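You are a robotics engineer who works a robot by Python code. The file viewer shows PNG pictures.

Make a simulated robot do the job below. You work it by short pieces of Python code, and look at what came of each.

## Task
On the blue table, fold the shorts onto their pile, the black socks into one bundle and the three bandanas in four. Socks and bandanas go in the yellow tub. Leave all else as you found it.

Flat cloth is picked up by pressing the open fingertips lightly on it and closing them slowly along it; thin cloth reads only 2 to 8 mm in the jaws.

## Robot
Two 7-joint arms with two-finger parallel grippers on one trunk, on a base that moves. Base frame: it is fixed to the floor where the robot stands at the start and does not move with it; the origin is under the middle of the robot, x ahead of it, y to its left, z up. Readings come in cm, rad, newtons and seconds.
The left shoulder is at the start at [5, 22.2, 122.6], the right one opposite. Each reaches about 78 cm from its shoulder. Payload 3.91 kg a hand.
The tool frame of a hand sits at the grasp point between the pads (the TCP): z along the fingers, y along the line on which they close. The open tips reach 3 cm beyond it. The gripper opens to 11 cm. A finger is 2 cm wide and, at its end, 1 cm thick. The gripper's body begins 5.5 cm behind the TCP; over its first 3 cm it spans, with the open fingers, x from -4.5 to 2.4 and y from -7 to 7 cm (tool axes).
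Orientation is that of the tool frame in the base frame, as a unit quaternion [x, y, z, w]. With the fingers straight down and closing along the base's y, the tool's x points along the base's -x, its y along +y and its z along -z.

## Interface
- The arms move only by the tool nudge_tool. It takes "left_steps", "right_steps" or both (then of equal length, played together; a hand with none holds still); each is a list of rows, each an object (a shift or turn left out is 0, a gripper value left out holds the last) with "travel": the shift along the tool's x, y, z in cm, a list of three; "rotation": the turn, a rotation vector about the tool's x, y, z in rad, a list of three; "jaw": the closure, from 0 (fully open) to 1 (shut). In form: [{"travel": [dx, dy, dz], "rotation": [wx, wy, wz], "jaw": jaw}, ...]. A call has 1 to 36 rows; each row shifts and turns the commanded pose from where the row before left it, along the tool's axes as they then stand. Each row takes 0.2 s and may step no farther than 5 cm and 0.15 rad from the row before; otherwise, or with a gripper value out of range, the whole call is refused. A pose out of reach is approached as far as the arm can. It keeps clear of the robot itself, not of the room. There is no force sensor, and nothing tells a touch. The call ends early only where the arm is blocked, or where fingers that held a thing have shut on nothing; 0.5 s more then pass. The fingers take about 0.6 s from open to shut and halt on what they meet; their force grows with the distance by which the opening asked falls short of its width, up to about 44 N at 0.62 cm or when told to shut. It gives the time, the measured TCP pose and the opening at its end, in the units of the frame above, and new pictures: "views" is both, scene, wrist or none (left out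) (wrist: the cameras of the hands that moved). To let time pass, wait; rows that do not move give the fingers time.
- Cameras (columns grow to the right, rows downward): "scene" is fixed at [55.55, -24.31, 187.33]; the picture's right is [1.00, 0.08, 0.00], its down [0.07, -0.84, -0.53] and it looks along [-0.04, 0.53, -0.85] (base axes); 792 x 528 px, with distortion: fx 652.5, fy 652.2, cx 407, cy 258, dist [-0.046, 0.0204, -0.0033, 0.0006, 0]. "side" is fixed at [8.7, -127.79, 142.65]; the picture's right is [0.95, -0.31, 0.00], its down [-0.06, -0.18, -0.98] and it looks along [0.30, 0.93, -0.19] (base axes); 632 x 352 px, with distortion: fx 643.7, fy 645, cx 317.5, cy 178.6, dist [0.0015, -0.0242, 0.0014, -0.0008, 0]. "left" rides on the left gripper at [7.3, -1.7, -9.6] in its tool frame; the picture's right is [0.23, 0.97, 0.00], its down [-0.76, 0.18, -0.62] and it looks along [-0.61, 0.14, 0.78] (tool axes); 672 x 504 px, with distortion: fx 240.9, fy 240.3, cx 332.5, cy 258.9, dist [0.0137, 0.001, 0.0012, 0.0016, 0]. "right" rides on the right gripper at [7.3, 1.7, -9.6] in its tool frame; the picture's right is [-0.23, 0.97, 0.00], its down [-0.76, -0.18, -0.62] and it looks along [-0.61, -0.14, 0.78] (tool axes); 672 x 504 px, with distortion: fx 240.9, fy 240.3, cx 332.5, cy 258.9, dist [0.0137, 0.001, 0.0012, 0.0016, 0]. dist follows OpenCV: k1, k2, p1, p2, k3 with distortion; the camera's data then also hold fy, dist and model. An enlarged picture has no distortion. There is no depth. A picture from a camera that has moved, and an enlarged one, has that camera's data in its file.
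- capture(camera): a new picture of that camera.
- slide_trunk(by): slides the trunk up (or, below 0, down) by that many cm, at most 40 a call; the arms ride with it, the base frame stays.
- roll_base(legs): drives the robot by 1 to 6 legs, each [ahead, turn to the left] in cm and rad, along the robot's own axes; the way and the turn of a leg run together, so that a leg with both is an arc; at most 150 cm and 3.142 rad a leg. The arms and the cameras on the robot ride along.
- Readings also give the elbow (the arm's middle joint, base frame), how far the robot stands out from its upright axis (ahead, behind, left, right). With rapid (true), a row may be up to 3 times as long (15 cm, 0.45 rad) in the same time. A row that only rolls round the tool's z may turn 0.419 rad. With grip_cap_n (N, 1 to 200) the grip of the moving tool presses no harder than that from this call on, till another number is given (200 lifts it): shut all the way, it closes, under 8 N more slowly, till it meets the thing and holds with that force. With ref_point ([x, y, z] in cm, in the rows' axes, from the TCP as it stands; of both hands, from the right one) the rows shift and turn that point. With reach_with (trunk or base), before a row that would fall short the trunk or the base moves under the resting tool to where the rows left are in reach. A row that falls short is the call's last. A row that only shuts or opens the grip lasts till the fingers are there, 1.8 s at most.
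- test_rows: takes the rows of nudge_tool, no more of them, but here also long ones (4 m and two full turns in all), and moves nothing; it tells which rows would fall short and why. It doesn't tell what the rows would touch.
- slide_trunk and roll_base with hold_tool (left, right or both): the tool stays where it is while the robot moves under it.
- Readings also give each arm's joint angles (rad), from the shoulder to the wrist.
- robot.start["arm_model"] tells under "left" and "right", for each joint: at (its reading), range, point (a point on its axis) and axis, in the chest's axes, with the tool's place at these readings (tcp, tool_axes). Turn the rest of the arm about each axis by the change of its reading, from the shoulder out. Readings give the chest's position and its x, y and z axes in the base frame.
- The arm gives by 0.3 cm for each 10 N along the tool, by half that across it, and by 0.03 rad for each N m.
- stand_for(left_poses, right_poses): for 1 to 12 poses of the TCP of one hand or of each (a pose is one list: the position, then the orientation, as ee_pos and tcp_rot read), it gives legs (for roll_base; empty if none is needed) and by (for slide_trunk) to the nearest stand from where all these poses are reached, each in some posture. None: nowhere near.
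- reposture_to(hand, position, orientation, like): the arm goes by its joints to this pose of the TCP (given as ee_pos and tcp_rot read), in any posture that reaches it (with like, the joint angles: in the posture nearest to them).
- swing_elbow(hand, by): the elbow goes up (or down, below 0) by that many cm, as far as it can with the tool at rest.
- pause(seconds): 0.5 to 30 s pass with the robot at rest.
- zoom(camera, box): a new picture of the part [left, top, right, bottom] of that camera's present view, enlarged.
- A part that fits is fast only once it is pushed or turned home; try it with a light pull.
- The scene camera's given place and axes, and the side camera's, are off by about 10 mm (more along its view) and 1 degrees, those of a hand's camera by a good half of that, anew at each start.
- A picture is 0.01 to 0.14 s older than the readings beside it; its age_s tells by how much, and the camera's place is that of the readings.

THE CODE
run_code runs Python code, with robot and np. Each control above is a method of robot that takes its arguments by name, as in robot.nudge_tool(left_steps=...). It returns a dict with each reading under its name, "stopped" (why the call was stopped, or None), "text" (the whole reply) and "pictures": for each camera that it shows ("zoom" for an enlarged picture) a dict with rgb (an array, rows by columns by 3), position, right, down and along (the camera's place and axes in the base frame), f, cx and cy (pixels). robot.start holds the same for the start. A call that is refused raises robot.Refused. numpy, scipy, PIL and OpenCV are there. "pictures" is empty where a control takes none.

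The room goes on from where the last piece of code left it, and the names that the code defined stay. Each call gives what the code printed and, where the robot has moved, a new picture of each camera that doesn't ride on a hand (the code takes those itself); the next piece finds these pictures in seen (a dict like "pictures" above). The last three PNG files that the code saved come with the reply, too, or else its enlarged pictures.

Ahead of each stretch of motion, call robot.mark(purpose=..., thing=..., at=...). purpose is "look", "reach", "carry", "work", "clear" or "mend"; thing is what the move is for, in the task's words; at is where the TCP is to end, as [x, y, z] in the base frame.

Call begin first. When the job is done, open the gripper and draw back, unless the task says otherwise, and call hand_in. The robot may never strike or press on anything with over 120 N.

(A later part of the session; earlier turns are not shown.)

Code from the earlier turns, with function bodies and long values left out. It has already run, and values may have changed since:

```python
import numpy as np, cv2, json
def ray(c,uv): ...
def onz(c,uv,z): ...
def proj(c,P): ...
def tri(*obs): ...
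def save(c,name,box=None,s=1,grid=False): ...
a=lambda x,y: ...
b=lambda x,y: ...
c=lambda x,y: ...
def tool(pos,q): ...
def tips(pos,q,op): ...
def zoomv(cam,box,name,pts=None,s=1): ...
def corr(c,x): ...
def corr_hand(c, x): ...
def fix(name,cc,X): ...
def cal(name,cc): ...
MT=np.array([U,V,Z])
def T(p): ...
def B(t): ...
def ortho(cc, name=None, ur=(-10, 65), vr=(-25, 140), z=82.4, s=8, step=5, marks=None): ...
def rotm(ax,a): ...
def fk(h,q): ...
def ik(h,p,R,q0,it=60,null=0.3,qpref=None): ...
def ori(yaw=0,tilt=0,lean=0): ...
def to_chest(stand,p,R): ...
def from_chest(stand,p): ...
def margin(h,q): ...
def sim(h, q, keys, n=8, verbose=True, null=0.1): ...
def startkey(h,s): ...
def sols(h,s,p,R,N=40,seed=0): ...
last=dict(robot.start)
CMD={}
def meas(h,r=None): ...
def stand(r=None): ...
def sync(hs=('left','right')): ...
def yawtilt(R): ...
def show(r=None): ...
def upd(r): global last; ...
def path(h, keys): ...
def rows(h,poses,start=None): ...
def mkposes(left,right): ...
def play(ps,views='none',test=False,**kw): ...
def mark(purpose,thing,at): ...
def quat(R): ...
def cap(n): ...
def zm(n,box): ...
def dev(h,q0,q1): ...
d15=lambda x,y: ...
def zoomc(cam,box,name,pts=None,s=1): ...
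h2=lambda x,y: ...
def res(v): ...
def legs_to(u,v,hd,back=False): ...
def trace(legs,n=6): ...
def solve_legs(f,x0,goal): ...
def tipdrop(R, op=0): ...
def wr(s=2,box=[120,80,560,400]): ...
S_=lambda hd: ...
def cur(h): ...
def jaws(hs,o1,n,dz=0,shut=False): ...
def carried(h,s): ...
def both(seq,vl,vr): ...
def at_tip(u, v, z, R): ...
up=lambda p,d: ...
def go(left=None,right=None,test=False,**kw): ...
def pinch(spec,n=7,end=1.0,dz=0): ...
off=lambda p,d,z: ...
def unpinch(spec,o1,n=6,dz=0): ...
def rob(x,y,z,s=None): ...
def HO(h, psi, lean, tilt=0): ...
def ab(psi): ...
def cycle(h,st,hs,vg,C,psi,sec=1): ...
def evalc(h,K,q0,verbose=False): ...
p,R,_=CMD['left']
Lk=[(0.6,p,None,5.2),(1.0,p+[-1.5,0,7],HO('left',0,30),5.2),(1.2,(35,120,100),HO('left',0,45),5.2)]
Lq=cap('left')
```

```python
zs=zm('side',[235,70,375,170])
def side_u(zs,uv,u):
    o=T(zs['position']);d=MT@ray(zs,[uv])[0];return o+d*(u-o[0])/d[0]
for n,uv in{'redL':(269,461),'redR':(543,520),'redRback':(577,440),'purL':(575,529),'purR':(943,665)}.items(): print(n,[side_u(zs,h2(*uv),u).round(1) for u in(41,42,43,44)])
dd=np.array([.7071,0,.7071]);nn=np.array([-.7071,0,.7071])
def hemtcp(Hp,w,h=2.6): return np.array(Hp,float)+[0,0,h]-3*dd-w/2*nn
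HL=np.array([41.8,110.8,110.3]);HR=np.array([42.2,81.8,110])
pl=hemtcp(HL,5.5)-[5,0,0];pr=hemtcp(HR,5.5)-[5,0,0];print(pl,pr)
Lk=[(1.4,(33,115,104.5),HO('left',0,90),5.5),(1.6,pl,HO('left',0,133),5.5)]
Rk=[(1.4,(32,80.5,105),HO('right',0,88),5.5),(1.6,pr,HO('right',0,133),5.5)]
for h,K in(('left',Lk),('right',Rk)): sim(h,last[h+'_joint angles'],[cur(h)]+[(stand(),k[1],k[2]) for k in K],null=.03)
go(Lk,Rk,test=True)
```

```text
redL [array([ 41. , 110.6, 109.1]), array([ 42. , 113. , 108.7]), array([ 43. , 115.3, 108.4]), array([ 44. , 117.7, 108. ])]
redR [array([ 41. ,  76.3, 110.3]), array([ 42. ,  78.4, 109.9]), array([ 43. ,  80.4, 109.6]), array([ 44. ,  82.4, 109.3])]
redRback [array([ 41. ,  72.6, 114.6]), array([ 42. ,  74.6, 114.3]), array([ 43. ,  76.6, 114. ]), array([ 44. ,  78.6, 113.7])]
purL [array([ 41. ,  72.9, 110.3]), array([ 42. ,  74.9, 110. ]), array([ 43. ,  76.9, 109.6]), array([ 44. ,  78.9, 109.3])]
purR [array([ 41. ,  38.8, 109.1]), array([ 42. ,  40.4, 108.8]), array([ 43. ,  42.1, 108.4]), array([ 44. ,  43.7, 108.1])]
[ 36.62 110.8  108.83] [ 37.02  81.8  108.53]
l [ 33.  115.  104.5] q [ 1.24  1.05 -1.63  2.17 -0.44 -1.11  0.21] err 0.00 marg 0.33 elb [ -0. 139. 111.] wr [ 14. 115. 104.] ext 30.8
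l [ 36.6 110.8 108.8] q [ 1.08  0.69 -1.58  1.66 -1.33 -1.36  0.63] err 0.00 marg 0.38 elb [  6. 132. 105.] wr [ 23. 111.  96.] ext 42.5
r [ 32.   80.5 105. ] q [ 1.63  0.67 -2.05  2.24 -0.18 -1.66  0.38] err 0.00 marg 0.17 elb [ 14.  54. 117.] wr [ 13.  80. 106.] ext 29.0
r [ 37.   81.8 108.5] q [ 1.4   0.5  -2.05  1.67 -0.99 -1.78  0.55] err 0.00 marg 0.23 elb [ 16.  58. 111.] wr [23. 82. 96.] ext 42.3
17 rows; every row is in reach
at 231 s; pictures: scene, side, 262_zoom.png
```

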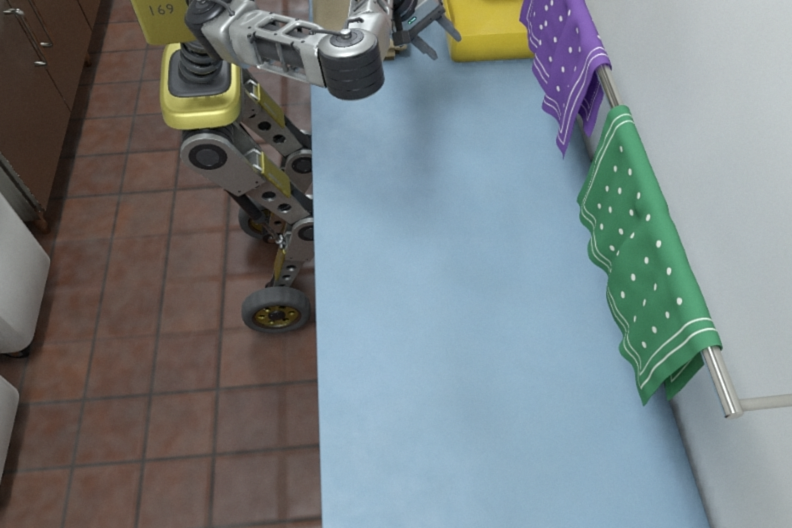

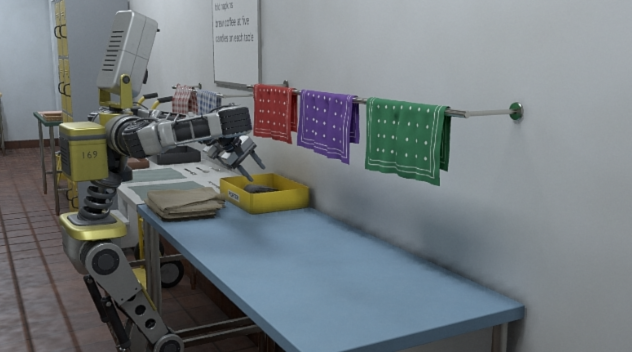

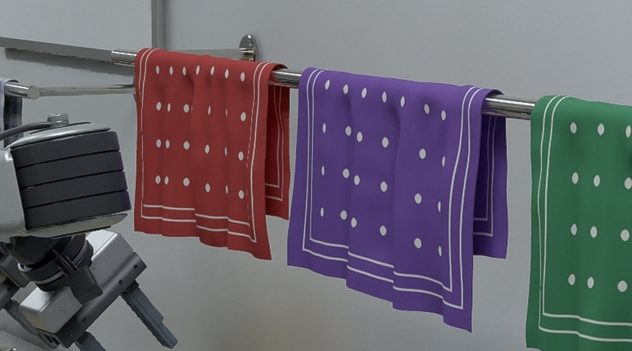

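```python
PIT=37
def hemtcp(Hp,w,h=3.0,pit=None):
    r=np.radians(PIT if pit is None else pit);dd=np.array([np.cos(r),0,np.sin(r)]);nn=np.array([-np.sin(r),0,np.cos(r)])
    return np.array(Hp,float)+[0,0,h]-3*dd-w/2*nn
HL=np.array([41.8,110.6,108.9]);HR=np.array([42.3,81.5,109.8])
pl=hemtcp(HL,5.5)-[5,0,0];pr=hemtcp(HR,5.5)-[5,0,0];print(pl,pr)
Lk=[(1.4,(33,115,104.5),HO('left',0,88),5.5),(1.6,pl,HO('left',0,90+PIT),5.5)]
Rk=[(1.4,(32,80.5,105),HO('right',0,86),5.5),(1.6,pr,HO('right',0,90+PIT),5.5)]
mark('reach','red bandana',hemtcp(HR,5.5))
go(Lk,Rk);show();wr(box=[60,20,620,440])
zoomc('side',[200,90,340,200],'c.png',s=2)
```

```text
[ 36.06 110.6  107.9 ] [ 36.56  81.5  108.8 ]
left at [ 36.04 110.62 107.88] ytl [ 90. 180.  53.] open 5.51 d [-0.02  0.02 -0.02] q [ 1.15  0.72 -1.69  1.74 -1.19 -1.38  0.58] elb [  6. 133. 106.]
right at [ 36.46  81.52 108.83] ytl [-90. 180. -53.] open 5.51 d [-0.1   0.02  0.03] q [ 1.4   0.56 -2.01  1.78 -0.93 -1.73  0.48] elb [ 15.  57. 111.]
stand [-18.1  91.1   3.7 116.3] t 234.7 out [60.0, 29.0, 47.0, 43.0]
at 235 s; pictures: scene, side, l.png, r.png, c.png
```

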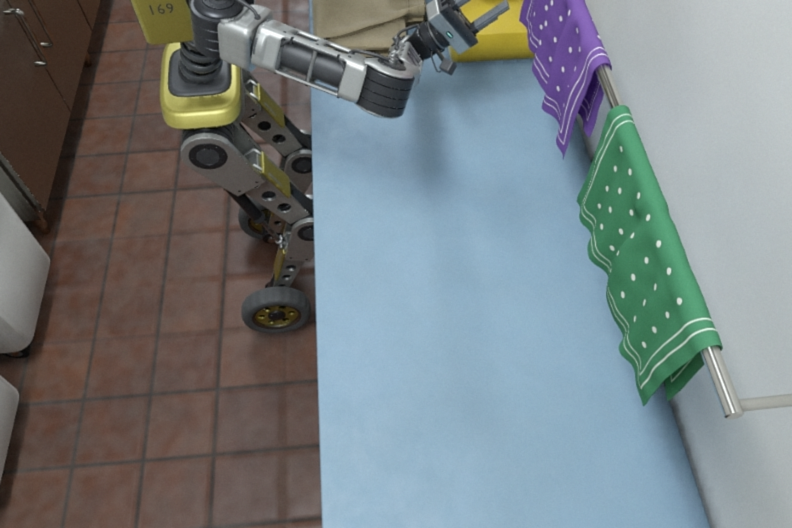

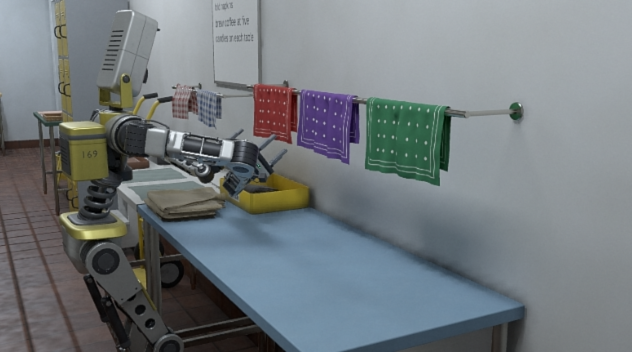

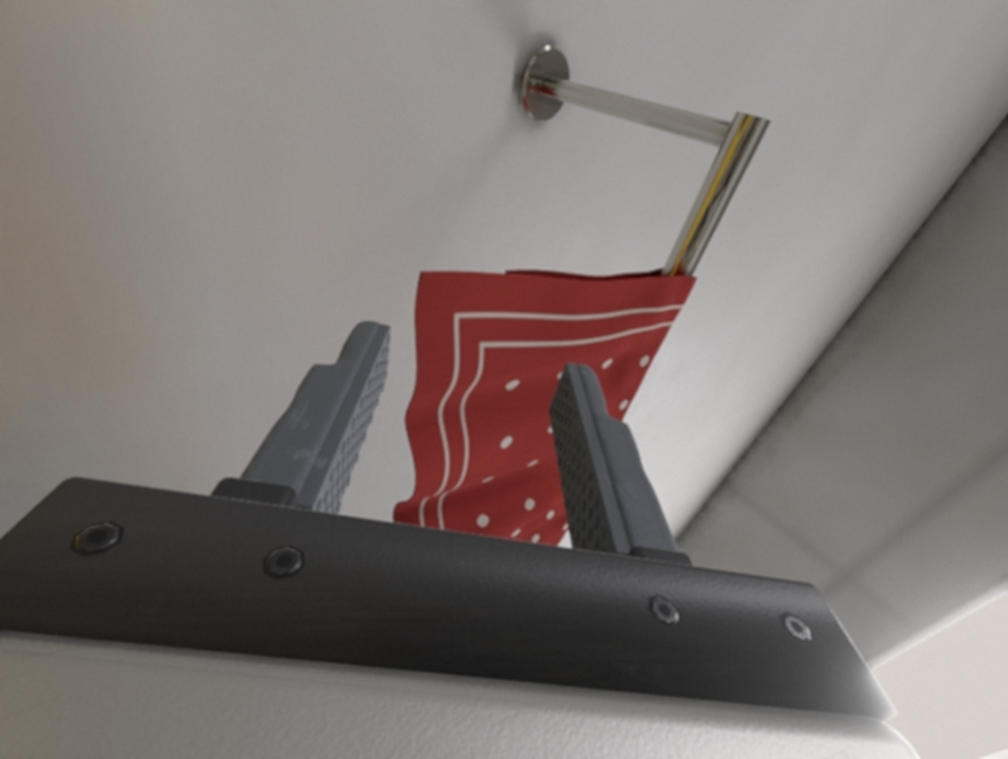

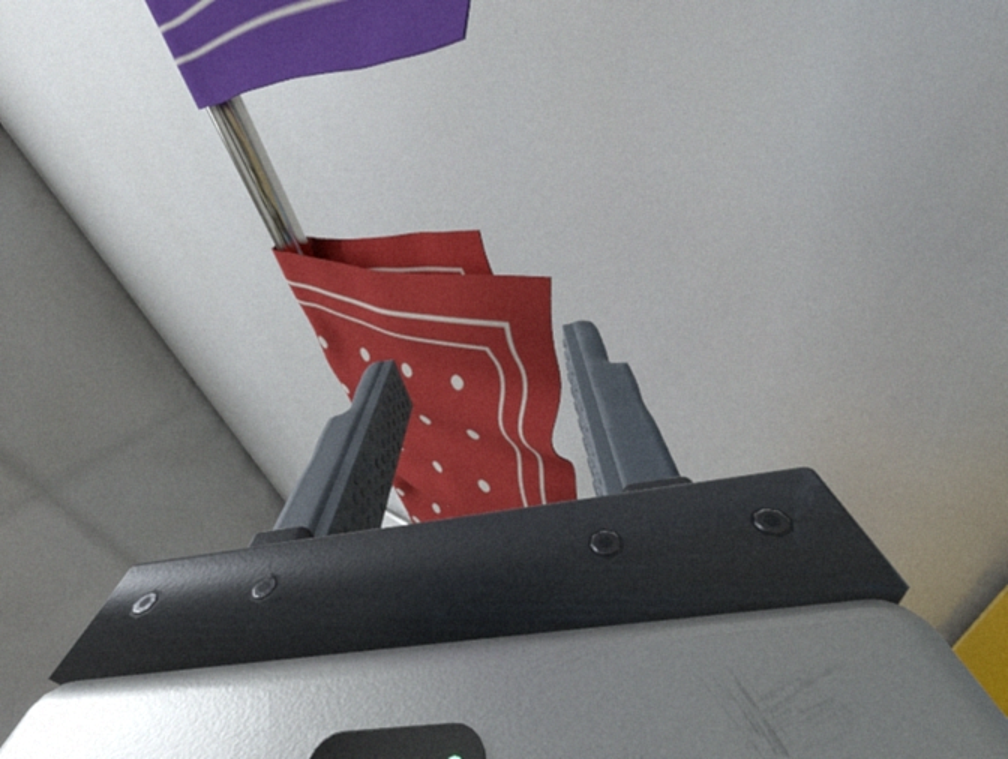

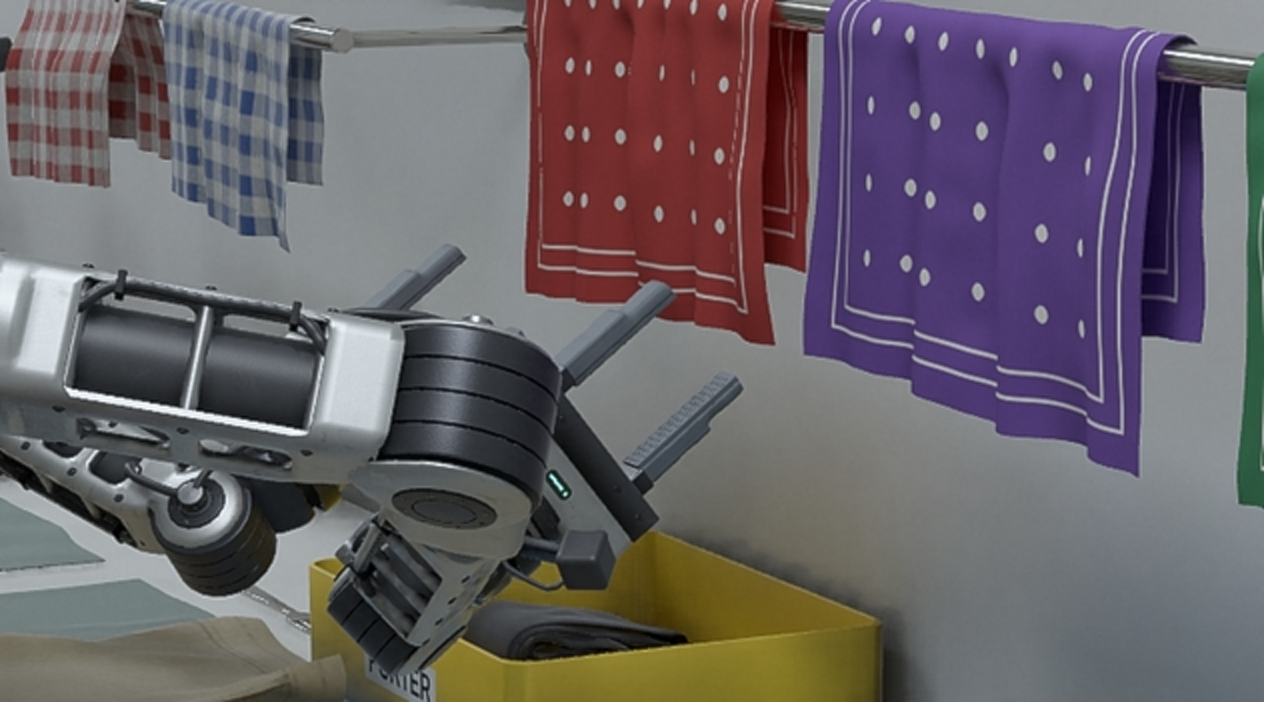

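```python
zl=zm('left',[60,20,620,440]);zr=zm('right',[60,20,620,440]);zs=zm('side',[200,90,340,200])
def t3(*o):
    p,e=tri(*o);return T(p),np.round(e,2)
print('L corner',*t3((zl,d15(420,271)),(zs,h2(526,291))))
print('L line',*t3((zl,d15(456,316)),(zs,h2(533,264))))
print('L line2',*t3((zl,d15(481,345)),(zs,h2(542,245))))
print('R corner',*t3((zr,d15(551,277)),(zs,h2(775,344))))
print('R line',*t3((zr,d15(508,325)),(zs,h2(746,312))))
print('R back',*t3((zr,d15(480,231)),(zs,h2(806,271))))
print('R dot',*t3((zr,d15(457,382)),(zs,h2(720,226))), *t3((zr,d15(407,370)),(zs,h2(719,156))),*t3((zr,d15(365,354)),(zs,h2(723,84))))
print('purple L',*t3((zr,d15(466,38)),(zs,h2(803,353))))
```

```text
L corner [ 41.79 112.63 108.96] [0.16 0.16]
L line [ 41.62 110.97 110.74] [0.08 0.08]
L line2 [ 41.58 109.56 112.13] [0.17 0.17]
R corner [ 42.64  79.88 109.84] [0.12 0.12]
R line [ 41.66  81.41 111.43] [0.09 0.09]
R back [ 43.98  78.72 113.86] [0.09 0.09]
R dot [ 41.9   85.09 115.71] [0.06 0.06] [ 41.94  85.17 119.54] [0.04 0.04] [ 42.14  84.96 123.48] [0.01 0.01]
purple L [ 41.1   73.31 110.29] [0.07 0.07]
at 235 s; pictures: 271_zoom.png, 272_zoom.png, 273_zoom.png
```

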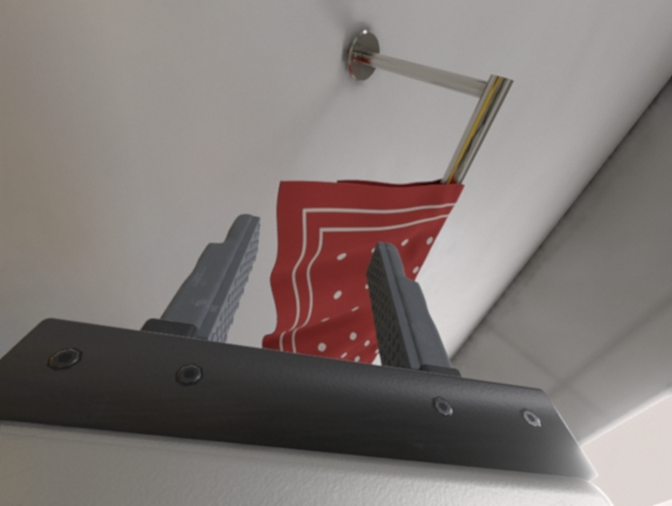

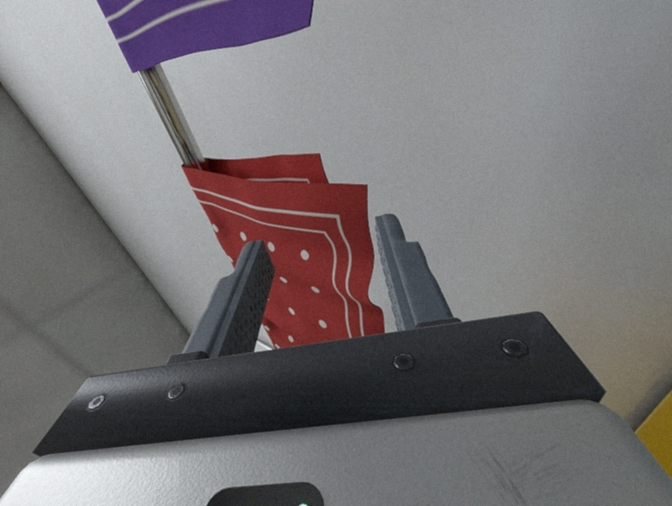

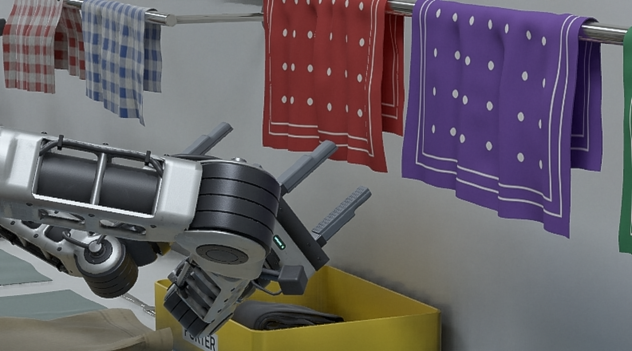

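```python
def hem_grasp(HL,HR,thing):
    r=np.radians(PIT);nn=np.array([-np.sin(r),0,np.cos(r)])
    mark('reach',thing,hemtcp(HR,0))
    go([(1.0,hemtcp(HL,5.5),None,5.5)],[(1.0,hemtcp(HR,5.5),None,5.5)])
    pinch({'left':(nn,1),'right':(nn,1)},n=6,end=.8)
hem_grasp([41.95,110.7,109.0],[42.0,81.7,109.7],'red bandana');show();wr(box=[160,80,520,350])
zoomc('side',[225,90,325,170],'c.png',s=2)
```

```text
left at [ 39.82 110.71 109.86] ytl [ 90. 180.  53.] open 0.19 d [ 0.03  0.01 -0.02] q [ 1.2   0.67 -1.66  1.63 -1.14 -1.29  0.63] elb [  7. 132. 107.]
right at [ 39.78  81.67 110.61] ytl [-90. 180. -53.] open 0.61 d [-0.06 -0.03  0.03] q [ 1.44  0.53 -1.98  1.69 -0.87 -1.63  0.52] elb [ 16.  58. 112.]
stand [-18.1  91.1   3.7 116.2] t 238.5 out [62.0, 29.0, 46.0, 43.0]
at 239 s; pictures: scene, side, l.png, r.png, c.png
```

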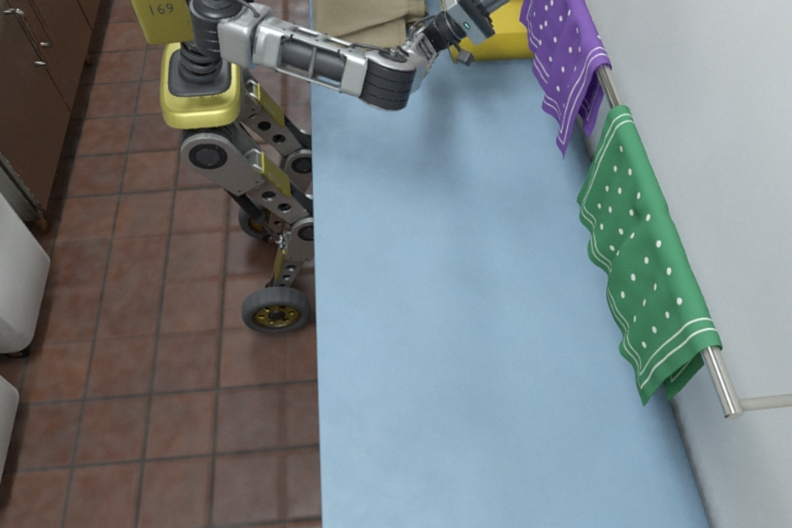

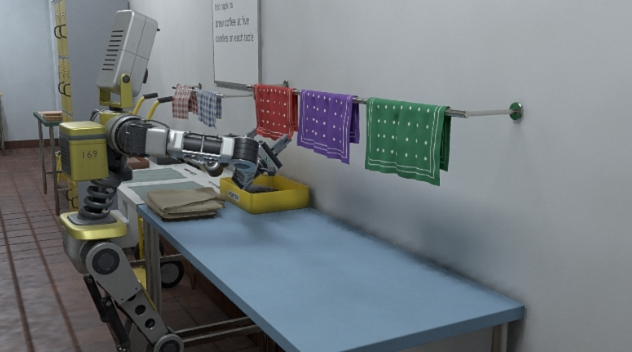

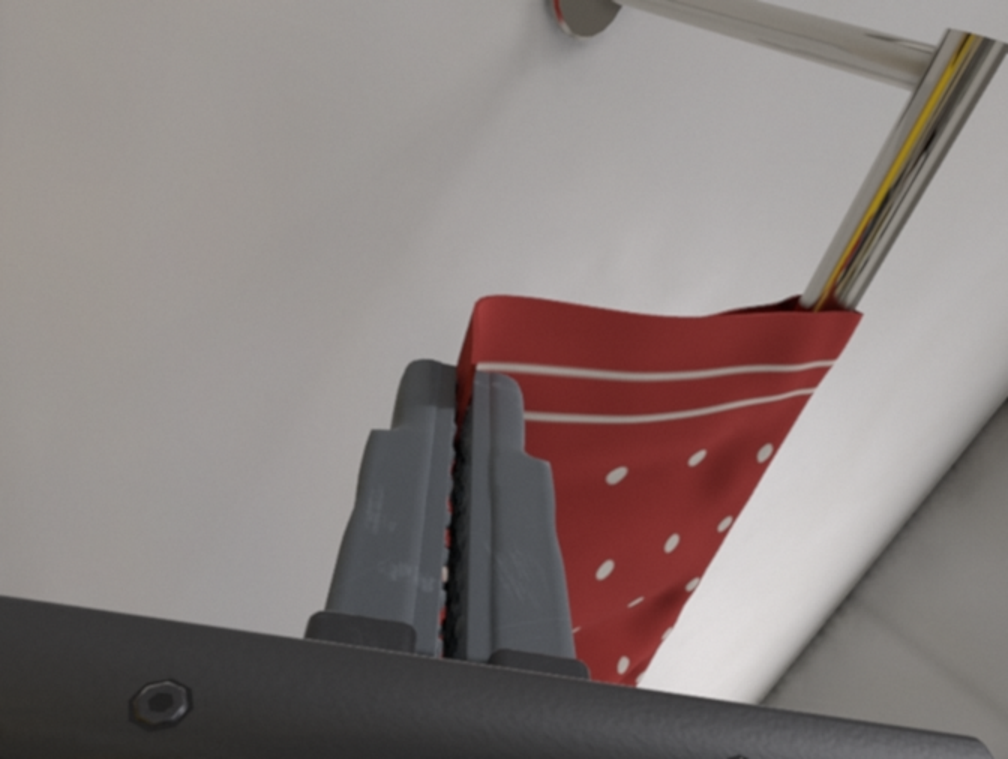

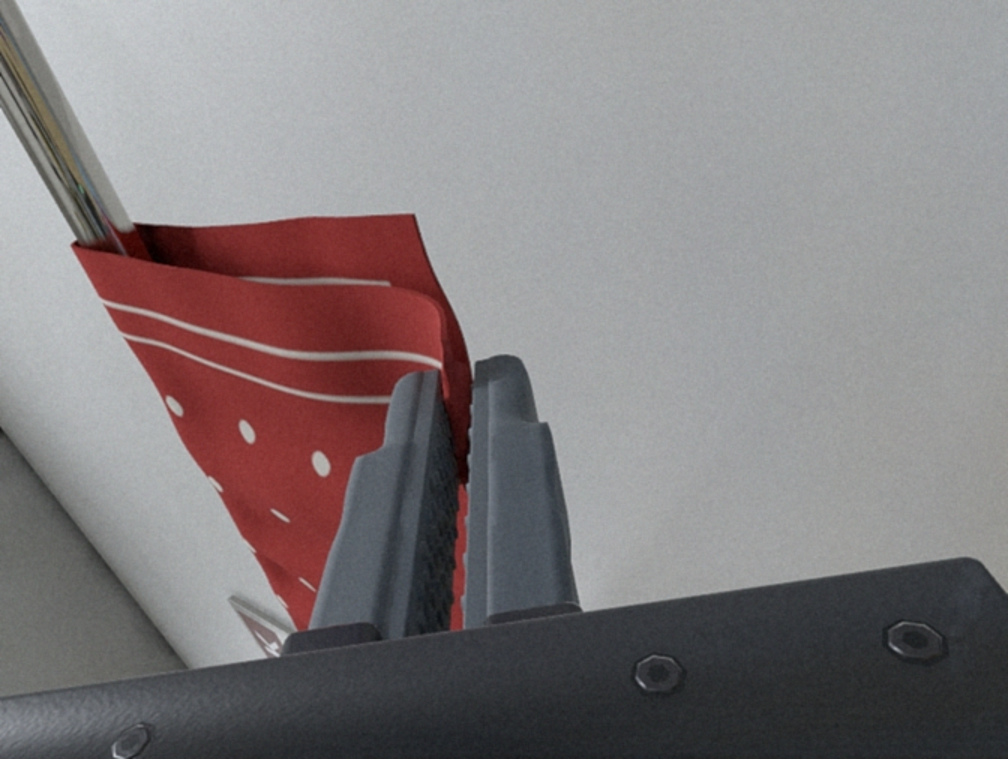

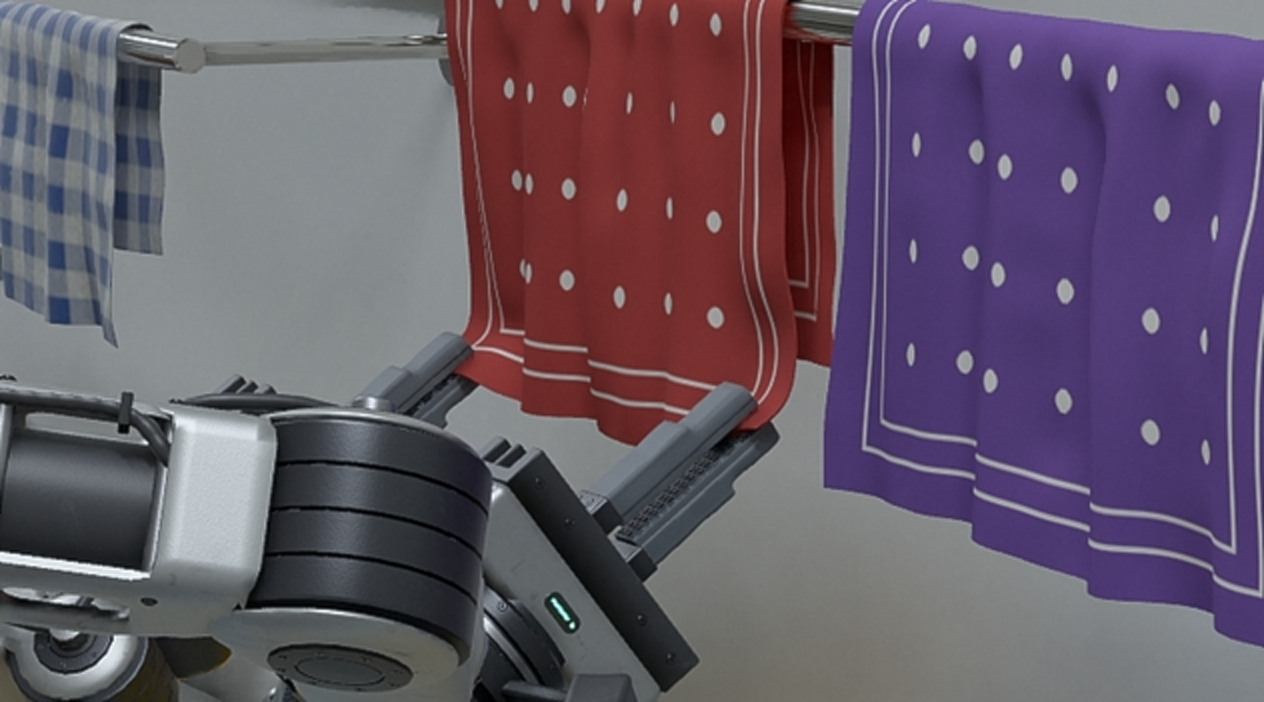

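```python
zz=lambda p,z:np.array([p[0],p[1],z])
def foldkeys(h,S1,S2,C,psi,sec=1):
    sg=1 if h=='left' else -1;a_,b_=ab(psi);C=np.array([*C,0.]);F=C-8.7*a_+sg*15.6*b_
    p2=psi+90*sec;a2,b2=ab(p2)
    return [(S1,zz(F-3*a_,119),HO(h,psi,35)),(S1,zz(F+19*a_,101),HO(h,psi,25)),(S1,zz(F,86),HO(h,psi,42)),(S1,zz(F-3*a_,88),HO(h,psi,35)),
       (S2,zz(C+sg*6.4*b2,92),HO(h,p2,0,12)),(S2,zz(C+sg*6.4*b2,85),HO(h,p2,0,12)),(S2,zz(C+sg*6.4*b2,106),HO(h,p2,20,12))]
def quick(h,K,q0):
    q=q0;mm=9;ext=0;cl=99;bad=0
    for s,p,R in K:
        q,e1,e2,ps=ik(h,*to_chest(s,p,R),q,it=40,null=.1);mm=min(mm,margin(h,q).min()-(e1+30*e2));ext=max(ext,np.linalg.norm(ps[5]-ps[1]));cl=min(cl,np.hypot(ps[5][0],max(0,abs(ps[5][1])-10)))
        w=from_chest(s,ps[5]);bad=max(bad,w[0] if (w[2]>103 and w[1]<80) else 0)
    return mm,ext,cl,bad
qn2=np.array([1.7,.8,-1.6,2,1.2,-1.5,0]);s=stand();resu=[]
for hd in(3.7,-12):
  S1=(s[0],s[1],hd,s[3])
  for psi,sec in((-45,1),(-32,1),(-20,1),(25,-1),(40,-1)):
    for C in[(25,74),(29,74),(25,68),(29,68),(29,62),(33,68)]:
        a_,b_=ab(psi);cs=[np.array([*C,0])+i*a_+j*17.5*b_ for i in(-13,11) for j in(-1,1)]
        if max(c_[1] for c_ in cs)>95 or min(c_[0] for c_ in cs)<3: continue
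        r=[quick(h,foldkeys(h,S1,S1,C,psi,sec),qn2) for h in('left','right')]
        resu.append((min(r[0][0],r[1][0]),hd,psi,C,np.round(r,2).tolist()))
for x in sorted(resu,key=lambda x:-x[0])[:22]: print(x[1:])
```

```text
(-12, -32, (29, 68), [[0.07, 57.35, 34.91, 20.22], [0.05, 57.28, 26.12, 37.78]])
(-12, -20, (29, 68), [[0.02, 54.06, 30.61, 19.27], [0.11, 58.04, 30.29, 38.73]])
(-12, -20, (29, 74), [[0.02, 50.98, 29.41, 19.27], [0.07, 57.95, 26.67, 38.73]])
(-12, 25, (25, 74), [[0.02, 55.83, 18.22, 34.37], [0.17, 52.01, 33.56, 33.65]])
(-12, 40, (29, 74), [[0.02, 56.52, 23.92, 1.66], [0.01, 58.7, 38.2, 40.69]])
(-12, 25, (29, 74), [[-0.23, 58.7, 22.14, 38.37], [0.21, 55.97, 37.47, 37.65]])
(-12, 40, (25, 74), [[-0.77, 53.36, 20.35, 0.0], [0.33, 54.79, 34.33, 36.76]])
(-12, 25, (25, 68), [[-1.11, 58.55, 20.04, 34.58], [0.23, 53.2, 35.14, 33.65]])
(-12, -20, (25, 68), [[0.01, 51.53, 26.7, 15.28], [-1.64, 54.15, 27.45, 34.72]])
(-12, -20, (33, 68), [[-0.14, 57.43, 34.52, 23.27], [-3.65, 58.35, 33.38, 40.21]])
(-12, -45, (25, 68), [[0.08, 57.57, 34.92, 37.63], [-3.74, 52.23, 19.95, 32.32]])
(-12, -20, (25, 74), [[0.01, 47.49, 25.46, 15.28], [-4.61, 54.05, 23.38, 34.72]])
(-12, 40, (29, 68), [[-5.7, 58.69, 27.79, 37.27], [-0.98, 58.35, 40.06, 39.58]])
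(-12, -32, (25, 68), [[0.02, 54.06, 31.0, 16.22], [-6.15, 53.4, 22.91, 33.78]])
(-12, 25, (29, 68), [[-6.63, 58.35, 23.71, 37.88], [0.27, 57.08, 38.92, 37.65]])
(-12, -45, (29, 62), [[-7.44, 58.2, 41.0, 37.9], [0.02, 57.21, 26.36, 36.32]])
(-12, 25, (33, 68), [[-7.6, 58.69, 27.47, 38.86], [-2.5, 58.35, 42.75, 39.12]])
(3.7, -20, (29, 74), [[-6.98, 57.1, 31.42, 20.38], [-8.95, 51.94, 24.29, 38.72]])
(-12, 40, (25, 68), [[-9.49, 57.06, 24.82, 32.92], [0.37, 55.64, 36.38, 36.77]])
(3.7, 40, (25, 74), [[-14.08, 58.62, 18.31, 0.0], [0.15, 48.77, 31.66, 36.76]])
(3.7, -45, (25, 68), [[-10.51, 58.11, 34.95, 17.68], [-14.41, 46.52, 18.14, 32.32]])
(-12, 25, (29, 62), [[-15.09, 58.35, 26.65, 37.9], [-0.0, 58.7, 41.16, 37.57]])
at 239 s; pictures: none, as the robot has not moved
```

```python
def foldkeys(h,S1,S2,C,psi,sec=-1):
    sg=1 if h=='left' else -1;a_,b_=ab(psi);C=np.array([*C,0.]);F=C-8.7*a_+sg*15.6*b_
    p2=psi+90*sec;a2,b2=ab(p2)
    return [(S1,zz(F-3*a_,118),HO(h,psi,45)),(S1,zz(F+18*a_,101),HO(h,psi,42)),(S1,zz(F,86),HO(h,psi,42)),(S1,zz(F-3*a_,88),HO(h,psi,35)),
       (S2,zz(C+sg*6.4*b2,92),HO(h,p2,0,12)),(S2,zz(C+sg*6.4*b2,85),HO(h,p2,0,12)),(S2,zz(C+sg*6.4*b2,100),HO(h,p2,10,12))]
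resu=[]
for hd in(-15,-25,-35):
  S1=(s[0],s[1],hd,s[3])
  for psi,sec in((0,-1),(10,-1),(20,-1)):
    for C in[(23,74),(27,74),(23,69),(27,69),(23,64)]:
        a_,b_=ab(psi);cs=[np.array([*C,0])+i*a_+j*17.5*b_ for i in(-13,11) for j in(-1,1)]
        if max(c_[1] for c_ in cs)>95 or min(c_[0] for c_ in cs)<3: continue
        r=[quick(h,foldkeys(h,S1,S1,C,psi,sec),qn2) for h in('left','right')]
        resu.append((min(r[0][0],r[1][0]),hd,psi,C,np.round(r,2).tolist()))
for x in sorted(resu,key=lambda x:-x[0])[:22]: print(x[1:])
```

```text
(-15, 0, (23, 74), [[0.05, 56.68, 15.75, 33.34], [0.11, 39.83, 29.53, 19.58]])
(-15, 10, (27, 74), [[0.03, 58.4, 18.56, 37.19], [0.26, 46.48, 37.18, 26.34]])
(-15, 20, (23, 74), [[0.03, 53.95, 14.53, 32.72], [0.31, 45.26, 33.73, 25.13]])
(-25, 0, (27, 74), [[0.03, 55.78, 18.67, 37.34], [0.18, 47.66, 33.77, 23.58]])
(-25, 0, (23, 69), [[0.03, 56.32, 17.16, 33.34], [0.21, 45.22, 34.99, 19.58]])
(-25, 10, (27, 69), [[0.03, 57.74, 20.62, 37.19], [0.33, 51.73, 39.82, 26.35]])
(-35, 20, (23, 74), [[0.02, 46.31, 16.23, 32.72], [0.36, 53.17, 34.83, 25.13]])
(-25, 20, (23, 69), [[0.02, 53.42, 17.73, 32.72], [0.39, 50.53, 36.93, 25.13]])
(-25, 20, (23, 74), [[0.02, 50.14, 15.62, 32.72], [0.32, 49.22, 34.81, 25.13]])
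(-35, 0, (23, 64), [[0.02, 56.14, 19.62, 33.35], [0.3, 51.09, 38.82, 19.58]])
(-15, 20, (23, 69), [[0.02, 57.21, 16.0, 32.72], [0.36, 46.64, 35.26, 25.13]])
(-25, 0, (23, 74), [[0.02, 52.88, 15.05, 33.35], [0.13, 43.77, 31.03, 19.58]])
(-35, 10, (27, 74), [[0.02, 50.71, 17.89, 37.19], [0.32, 54.39, 37.09, 26.35]])
(-25, 10, (27, 74), [[0.02, 54.55, 18.51, 37.19], [0.27, 50.43, 37.71, 26.34]])
(-35, 20, (27, 74), [[0.02, 49.31, 19.5, 36.72], [0.3, 57.08, 38.11, 29.13]])
(-15, 10, (23, 74), [[0.02, 55.4, 14.7, 33.19], [0.23, 42.59, 33.32, 22.34]])
(-35, 20, (23, 69), [[0.02, 49.58, 19.09, 32.72], [0.43, 54.5, 37.7, 25.13]])
(-35, 20, (23, 64), [[0.02, 53.12, 21.96, 32.72], [0.5, 56.25, 40.57, 25.13]])
(-25, 10, (23, 69), [[0.02, 54.95, 17.0, 33.19], [0.3, 47.94, 36.2, 22.34]])
(-15, 20, (27, 74), [[0.02, 56.99, 18.4, 36.72], [0.34, 49.17, 37.6, 29.13]])
(-35, 10, (23, 74), [[0.02, 47.75, 14.62, 33.19], [0.26, 50.5, 33.81, 22.34]])
(-35, 0, (27, 69), [[0.02, 55.19, 20.03, 37.34], [0.28, 52.97, 39.08, 23.58]])
at 239 s; pictures: none, as the robot has not moved
```

```python
def foldkeys(h,S1,S2,C,psi,sec=1):
    sg=1 if h=='left' else -1;a_,b_=ab(psi);C=np.array([*C,0.]);F=C-8.7*a_+sg*15.6*b_
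    p2=psi+90*sec;a2,b2=ab(p2);tl=20 if h=='left' else 6
    return [(S1,zz(F-3*a_,118),HO(h,psi,40)),(S1,zz(F+18*a_,101),HO(h,psi,35)),(S1,zz(F,86),HO(h,psi,40)),(S1,zz(F-1.5*a_+sg*3*b_,88),HO(h,psi,35)),
       (S2,zz(C+sg*6.4*b2,92),HO(h,p2,0,tl)),(S2,zz(C+sg*6.4*b2,85),HO(h,p2,0,tl)),(S2,zz(C+sg*6.4*b2,100),HO(h,p2,10,tl))]
resu=[]
for hd in(-20,-28):
  S1=(s[0],s[1],hd,s[3]);S2=(s[0],s[1],8,s[3])
  for psi in(hd-15,hd-6,hd+3):
    for C in[(24,73),(28,73),(24,68),(28,68),(26,64)]:
        a_,b_=ab(psi);cs=[np.array([*C,0])+i*a_+j*17.5*b_ for i in(-13,11) for j in(-1,1)]
        if max(c_[1] for c_ in cs)>96 or min(c_[0] for c_ in cs)<3: continue
        r=[quick(h,foldkeys(h,S1,S2,C,psi),qn2) for h in('left','right')]
        resu.append((min(r[0][0],r[1][0]),hd,psi,C,np.round(r,2).tolist()))
for x in sorted(resu,key=lambda x:-x[0])[:22]: print(x[1:])
```

```text
(-28, -43, (28, 73), [[0.12, 49.09, 33.15, 16.45], [0.1, 45.9, 22.01, 34.13]])
(-20, -35, (28, 73), [[0.07, 49.24, 32.0, 15.65], [0.1, 46.57, 22.32, 34.87]])
(-28, -34, (28, 73), [[0.06, 49.27, 30.26, 15.57], [0.2, 46.65, 23.73, 34.95]])
(-28, -34, (24, 73), [[0.06, 46.65, 26.26, 11.57], [0.07, 42.81, 20.2, 30.95]])
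(-20, -26, (28, 73), [[-0.67, 49.76, 28.13, 16.41], [0.13, 47.19, 24.41, 35.54]])
(-20, -26, (24, 73), [[-0.34, 47.23, 24.16, 12.41], [-0.89, 43.34, 21.05, 31.53]])
(-28, -25, (24, 73), [[-0.96, 47.32, 22.43, 12.31], [0.11, 43.4, 22.75, 31.6]])
(-28, -25, (28, 73), [[-1.3, 49.84, 26.41, 16.31], [0.24, 47.25, 26.11, 35.6]])
(-20, -35, (24, 73), [[0.06, 46.6, 28.0, 11.66], [-2.8, 42.73, 18.62, 30.87]])
(-28, -43, (28, 68), [[-5.17, 52.49, 34.75, 18.64], [0.13, 46.44, 24.35, 34.13]])
(-20, -17, (24, 73), [[-5.75, 48.22, 21.07, 13.42], [0.08, 43.81, 24.52, 32.02]])
(-20, -17, (28, 73), [[-6.39, 50.63, 24.95, 17.58], [0.2, 47.66, 27.59, 36.02]])
(-20, -35, (24, 68), [[-8.41, 50.29, 28.62, 15.39], [-2.28, 43.2, 21.19, 30.87]])
(-28, -34, (24, 68), [[-8.99, 50.35, 26.84, 15.56], [0.09, 43.26, 22.84, 30.95]])
(-20, -35, (28, 68), [[-9.58, 52.69, 32.54, 19.69], [0.11, 47.01, 24.5, 34.87]])
(-28, -34, (28, 68), [[-10.15, 52.72, 30.76, 19.84], [0.22, 47.07, 26.14, 34.95]])
(-20, -26, (24, 68), [[-13.58, 50.91, 25.26, 17.02], [0.05, 43.68, 24.29, 31.54]])
(-28, -25, (24, 68), [[-14.16, 50.99, 23.55, 17.22], [0.16, 43.72, 25.99, 31.6]])
(-20, -26, (28, 68), [[-14.81, 53.1, 29.08, 21.19], [0.17, 47.5, 27.26, 35.54]])
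(-28, -25, (28, 68), [[-15.4, 53.16, 27.37, 21.38], [0.28, 47.55, 28.97, 35.6]])
(-28, -43, (26, 64), [[-15.62, 53.63, 33.52, 35.46], [0.14, 45.39, 24.56, 32.13]])
(-20, -17, (24, 68), [[-18.74, 51.66, 22.71, 18.9], [0.13, 44.01, 28.15, 32.02]])
at 239 s; pictures: none, as the robot has not moved
```

```python
def foldkeys(h,S1,S2,C,psi,sec=1):
    sg=1 if h=='left' else -1;a_,b_=ab(psi);C=np.array([*C,0.]);F=C-8.7*a_+sg*15.6*b_
    p2=psi+90*sec;a2,b2=ab(p2);tl=24 if h=='left' else 0
    return [(S1,zz(F-2*a_,118),HO(h,psi,40)),(S1,zz(F+17*a_,101),HO(h,psi,40)),(S1,zz(F,86),HO(h,psi,38)),(S1,zz(F-1.5*a_+sg*3*b_,88),HO(h,psi,30)),
       (S2,zz(C+sg*6.4*b2,92),HO(h,p2,0,tl)),(S2,zz(C+sg*6.4*b2,85),HO(h,p2,0,tl)),(S2,zz(C+sg*6.4*b2,100),HO(h,p2,0,tl))]
def quick(h,K,q0):
    q=q0;ms=[];ext=0;cl=99
    for s_,p,R in K:
        q,e1,e2,ps=ik(h,*to_chest(s_,p,R),q,it=50,null=.1);m=margin(h,q);ms.append((round(m.min()-(e1+30*e2),2),int(m.argmin())+1));ext=max(ext,np.linalg.norm(ps[5]-ps[1]));cl=min(cl,np.hypot(ps[5][0],max(0,abs(ps[5][1])-10)))
    i=int(np.argmin([m[0] for m in ms]));return float(ms[i][0]),i,ms[i][1],round(float(ext),1),round(float(cl))
resu=[]
for hd in(-12,-18):
  S1=(s[0],s[1],hd,s[3])
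  for psi in(hd-25,hd-16,hd-8):
    for C in[(28,74),(31,74),(28,70),(31,70),(33,72)]:
        a_,b_=ab(psi);cs=[np.array([*C,0])+i*a_+j*17.5*b_ for i in(-12,11) for j in(-1,1)]
        if max(c_[1] for c_ in cs)>96.5 or min(c_[0] for c_ in cs)<3: continue
        r=[quick(h,foldkeys(h,S1,S1,C,psi),qn2) for h in('left','right')]
        resu.append((min(r[0][0],r[1][0]),hd,psi,C,r))
for x in sorted(resu,key=lambda x:-x[0])[:16]: print(x[1:])
```

```text
(-12, -20, (33, 72), [(0.33, 6, 6, 49.3, 33), (0.27, 0, 4, 58.1, 31)])
(-18, -26, (31, 70), [(0.32, 6, 6, 47.8, 33), (0.26, 0, 4, 58.2, 29)])
(-18, -26, (31, 74), [(0.31, 6, 6, 45.8, 32), (0.23, 3, 4, 58.3, 27)])
(-12, -20, (31, 70), [(0.31, 6, 6, 48.6, 32), (0.22, 0, 4, 56.1, 30)])
(-12, -28, (33, 72), [(0.4, 6, 6, 51.4, 36), (0.2, 0, 6, 57.7, 28)])
(-12, -20, (31, 74), [(0.29, 6, 6, 46.6, 31), (0.2, 0, 4, 56.3, 28)])
(-18, -34, (31, 70), [(0.39, 6, 6, 49.9, 36), (0.17, 0, 6, 57.8, 27)])
(-12, -28, (31, 70), [(0.37, 6, 6, 50.7, 35), (0.16, 3, 4, 55.8, 28)])
(-18, -26, (28, 70), [(0.26, 6, 6, 45.2, 30), (0.15, 3, 4, 55.3, 27)])
(-12, -28, (31, 74), [(0.35, 6, 6, 48.7, 34), (0.14, 3, 4, 55.9, 26)])
(-18, -34, (31, 74), [(0.39, 6, 6, 48.0, 36), (0.14, 0, 6, 57.8, 26)])
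(-12, -20, (28, 70), [(0.26, 6, 6, 46.1, 29), (0.13, 0, 4, 53.2, 28)])
(-18, -26, (28, 74), [(0.25, 6, 6, 43.2, 29), (0.13, 3, 4, 55.4, 25)])
(-12, -20, (28, 74), [(0.23, 6, 6, 44.0, 28), (0.1, 3, 4, 53.3, 26)])
(-18, -34, (28, 74), [(0.33, 6, 6, 45.3, 33), (0.1, 3, 4, 54.9, 23)])
(-18, -34, (28, 70), [(0.33, 6, 6, 47.4, 33), (0.1, 3, 4, 54.9, 24)])
at 239 s; pictures: none, as the robot has not moved
```

```python
def two(seq):
    # rows of (dt, centre(u,v), z, psi, lean, width, opening)
    Lk=[];Rk=[]
    for dt,c_,z,psi,lean,w,o in seq:
        a_,b_=ab(psi);c_=np.array([c_[0],c_[1],z],float)
        Lk.append((dt,c_+b_*w/2,HO('left',psi,lean),o));Rk.append((dt,c_-b_*w/2,HO('right',psi,lean),o))
    return Lk,Rk
def simtwo(Lk,Rk):
    for h,K in(('left',Lk),('right',Rk)): sim(h,last[h+'_joint angles'],[cur(h)]+[(stand(),k[1],k[2]) for k in K],null=.03)
Lk,Rk=two([(0.4,(39.8,96.2),110.2,0,127,29.1,0),(1.4,(33,96.2),112,0,90,30.3,0),(1.8,(21.5,96),111.5,0,42,30.7,0),(1.2,(23,92),120,-3,40,30.7,0)])
Lk[0]=(0.4,None,None,0);Rk[0]=(0.4,None,None,0)
simtwo(Lk[1:],Rk[1:]);r=go(Lk,Rk,test=True)
```

```text
l [ 33.  111.4 112. ] q [ 1.38  0.95 -1.52  2.25 -0.16 -1.23  0.02] err 0.00 marg 0.26 elb [  3. 138. 113.] wr [ 14. 111. 112.] ext 28.9
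l [ 21.5 111.4 111.5] q [ 1.72  1.   -1.31  2.39  1.19 -1.59 -0.27] err 0.00 marg 0.09 elb [  1. 139. 119.] wr [  9. 111. 126.] ext 25.2
l [ 23.8 107.3 120. ] q [ 1.94  0.78 -1.29  2.11  1.42 -1.66 -0.37] err 0.00 marg 0.15 elb [  5. 134. 125.] wr [ 12. 108. 135.] ext 32.4
r [ 33.  81. 112.] q [ 1.52  0.73 -1.68  2.26 -0.12 -1.6   0.09] err 0.00 marg 0.25 elb [ 13.  52. 115.] wr [ 14.  81. 112.] ext 28.5
r [ 21.5  80.6 111.5] q [ 1.7   0.72 -1.28  2.39  1.17 -1.85  0.04] err 0.00 marg 0.10 elb [ 13.  53. 120.] wr [  9.  81. 126.] ext 25.2
r [ 22.2  76.7 120. ] q [ 1.98  0.83 -1.26  2.23  1.46 -1.84 -0.12] err 0.00 marg 0.14 elb [  9.  50. 125.] wr [ 10.  77. 135.] ext 29.5
24 rows; every row is in reach
at 239 s; pictures: scene, side
```

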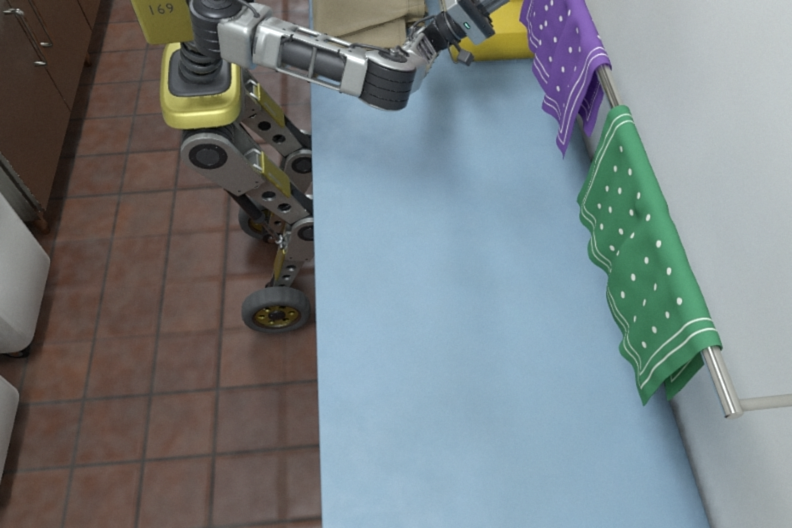

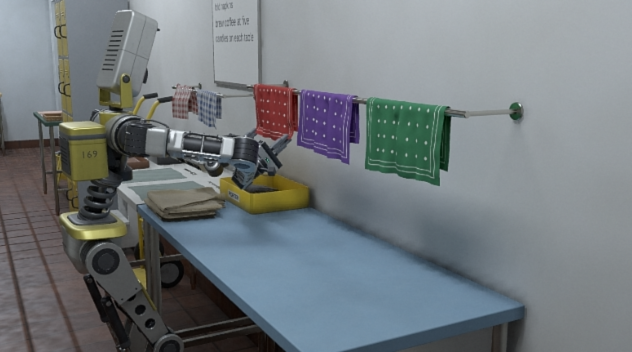

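```python
import inspect
show()
print(Lk); print(Rk)
```

```text
left at [ 39.82 110.71 109.86] ytl [ 90. 180.  53.] open 0.19 d [ 0.03  0.01 -0.02] q [ 1.2   0.67 -1.66  1.63 -1.14 -1.29  0.63] elb [  7. 132. 107.]
right at [ 39.78  81.67 110.61] ytl [-90. 180. -53.] open 0.61 d [-0.06 -0.03  0.03] q [ 1.44  0.53 -1.98  1.69 -0.87 -1.63  0.52] elb [ 16.  58. 112.]
stand [-18.1  91.1   3.7 116.2] t 238.5 out [62.0, 29.0, 46.0, 43.0]
[(0.4, None, None, 0), (1.4, array([ 33.  , 111.35, 112.  ]), array([[-0.,  0.,  1.],
       [ 1.,  0.,  0.],
       [ 0.,  1., -0.]]), 0), (1.8, array([ 21.5 , 111.35, 111.5 ]), array([[-0.  ,  0.74,  0.67],
       [ 1.  ,  0.  ,  0.  ],
       [ 0.  ,  0.67, -0.74]]), 0), (1.2, array([ 23.8 , 107.33, 120.  ]), array([[ 0.05,  0.76,  0.64],
       [ 1.  , -0.04, -0.03],
       [ 0.  ,  0.64, -0.77]]), 0)]
[(0.4, None, None, 0), (1.4, array([ 33.  ,  81.05, 112.  ]), array([[-0., -0.,  1.],
       [-1.,  0., -0.],
       [ 0., -1., -0.]]), 0), (1.8, array([ 21.5 ,  80.65, 111.5 ]), array([[-0.  , -0.74,  0.67],
       [-1.  ,  0.  , -0.  ],
       [ 0.  , -0.67, -0.74]]), 0), (1.2, array([ 22.2 ,  76.67, 120.  ]), array([[-0.05, -0.76,  0.64],
       [-1.  ,  0.04, -0.03],
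       [ 0.  , -0.64, -0.77]]), 0)]
at 239 s; pictures: none, as the robot has not moved
```

```python
wr()
save(cap('side'),'side.png',s=2)
```

```text
at 239 s; pictures: l.png, r.png, side.png
```

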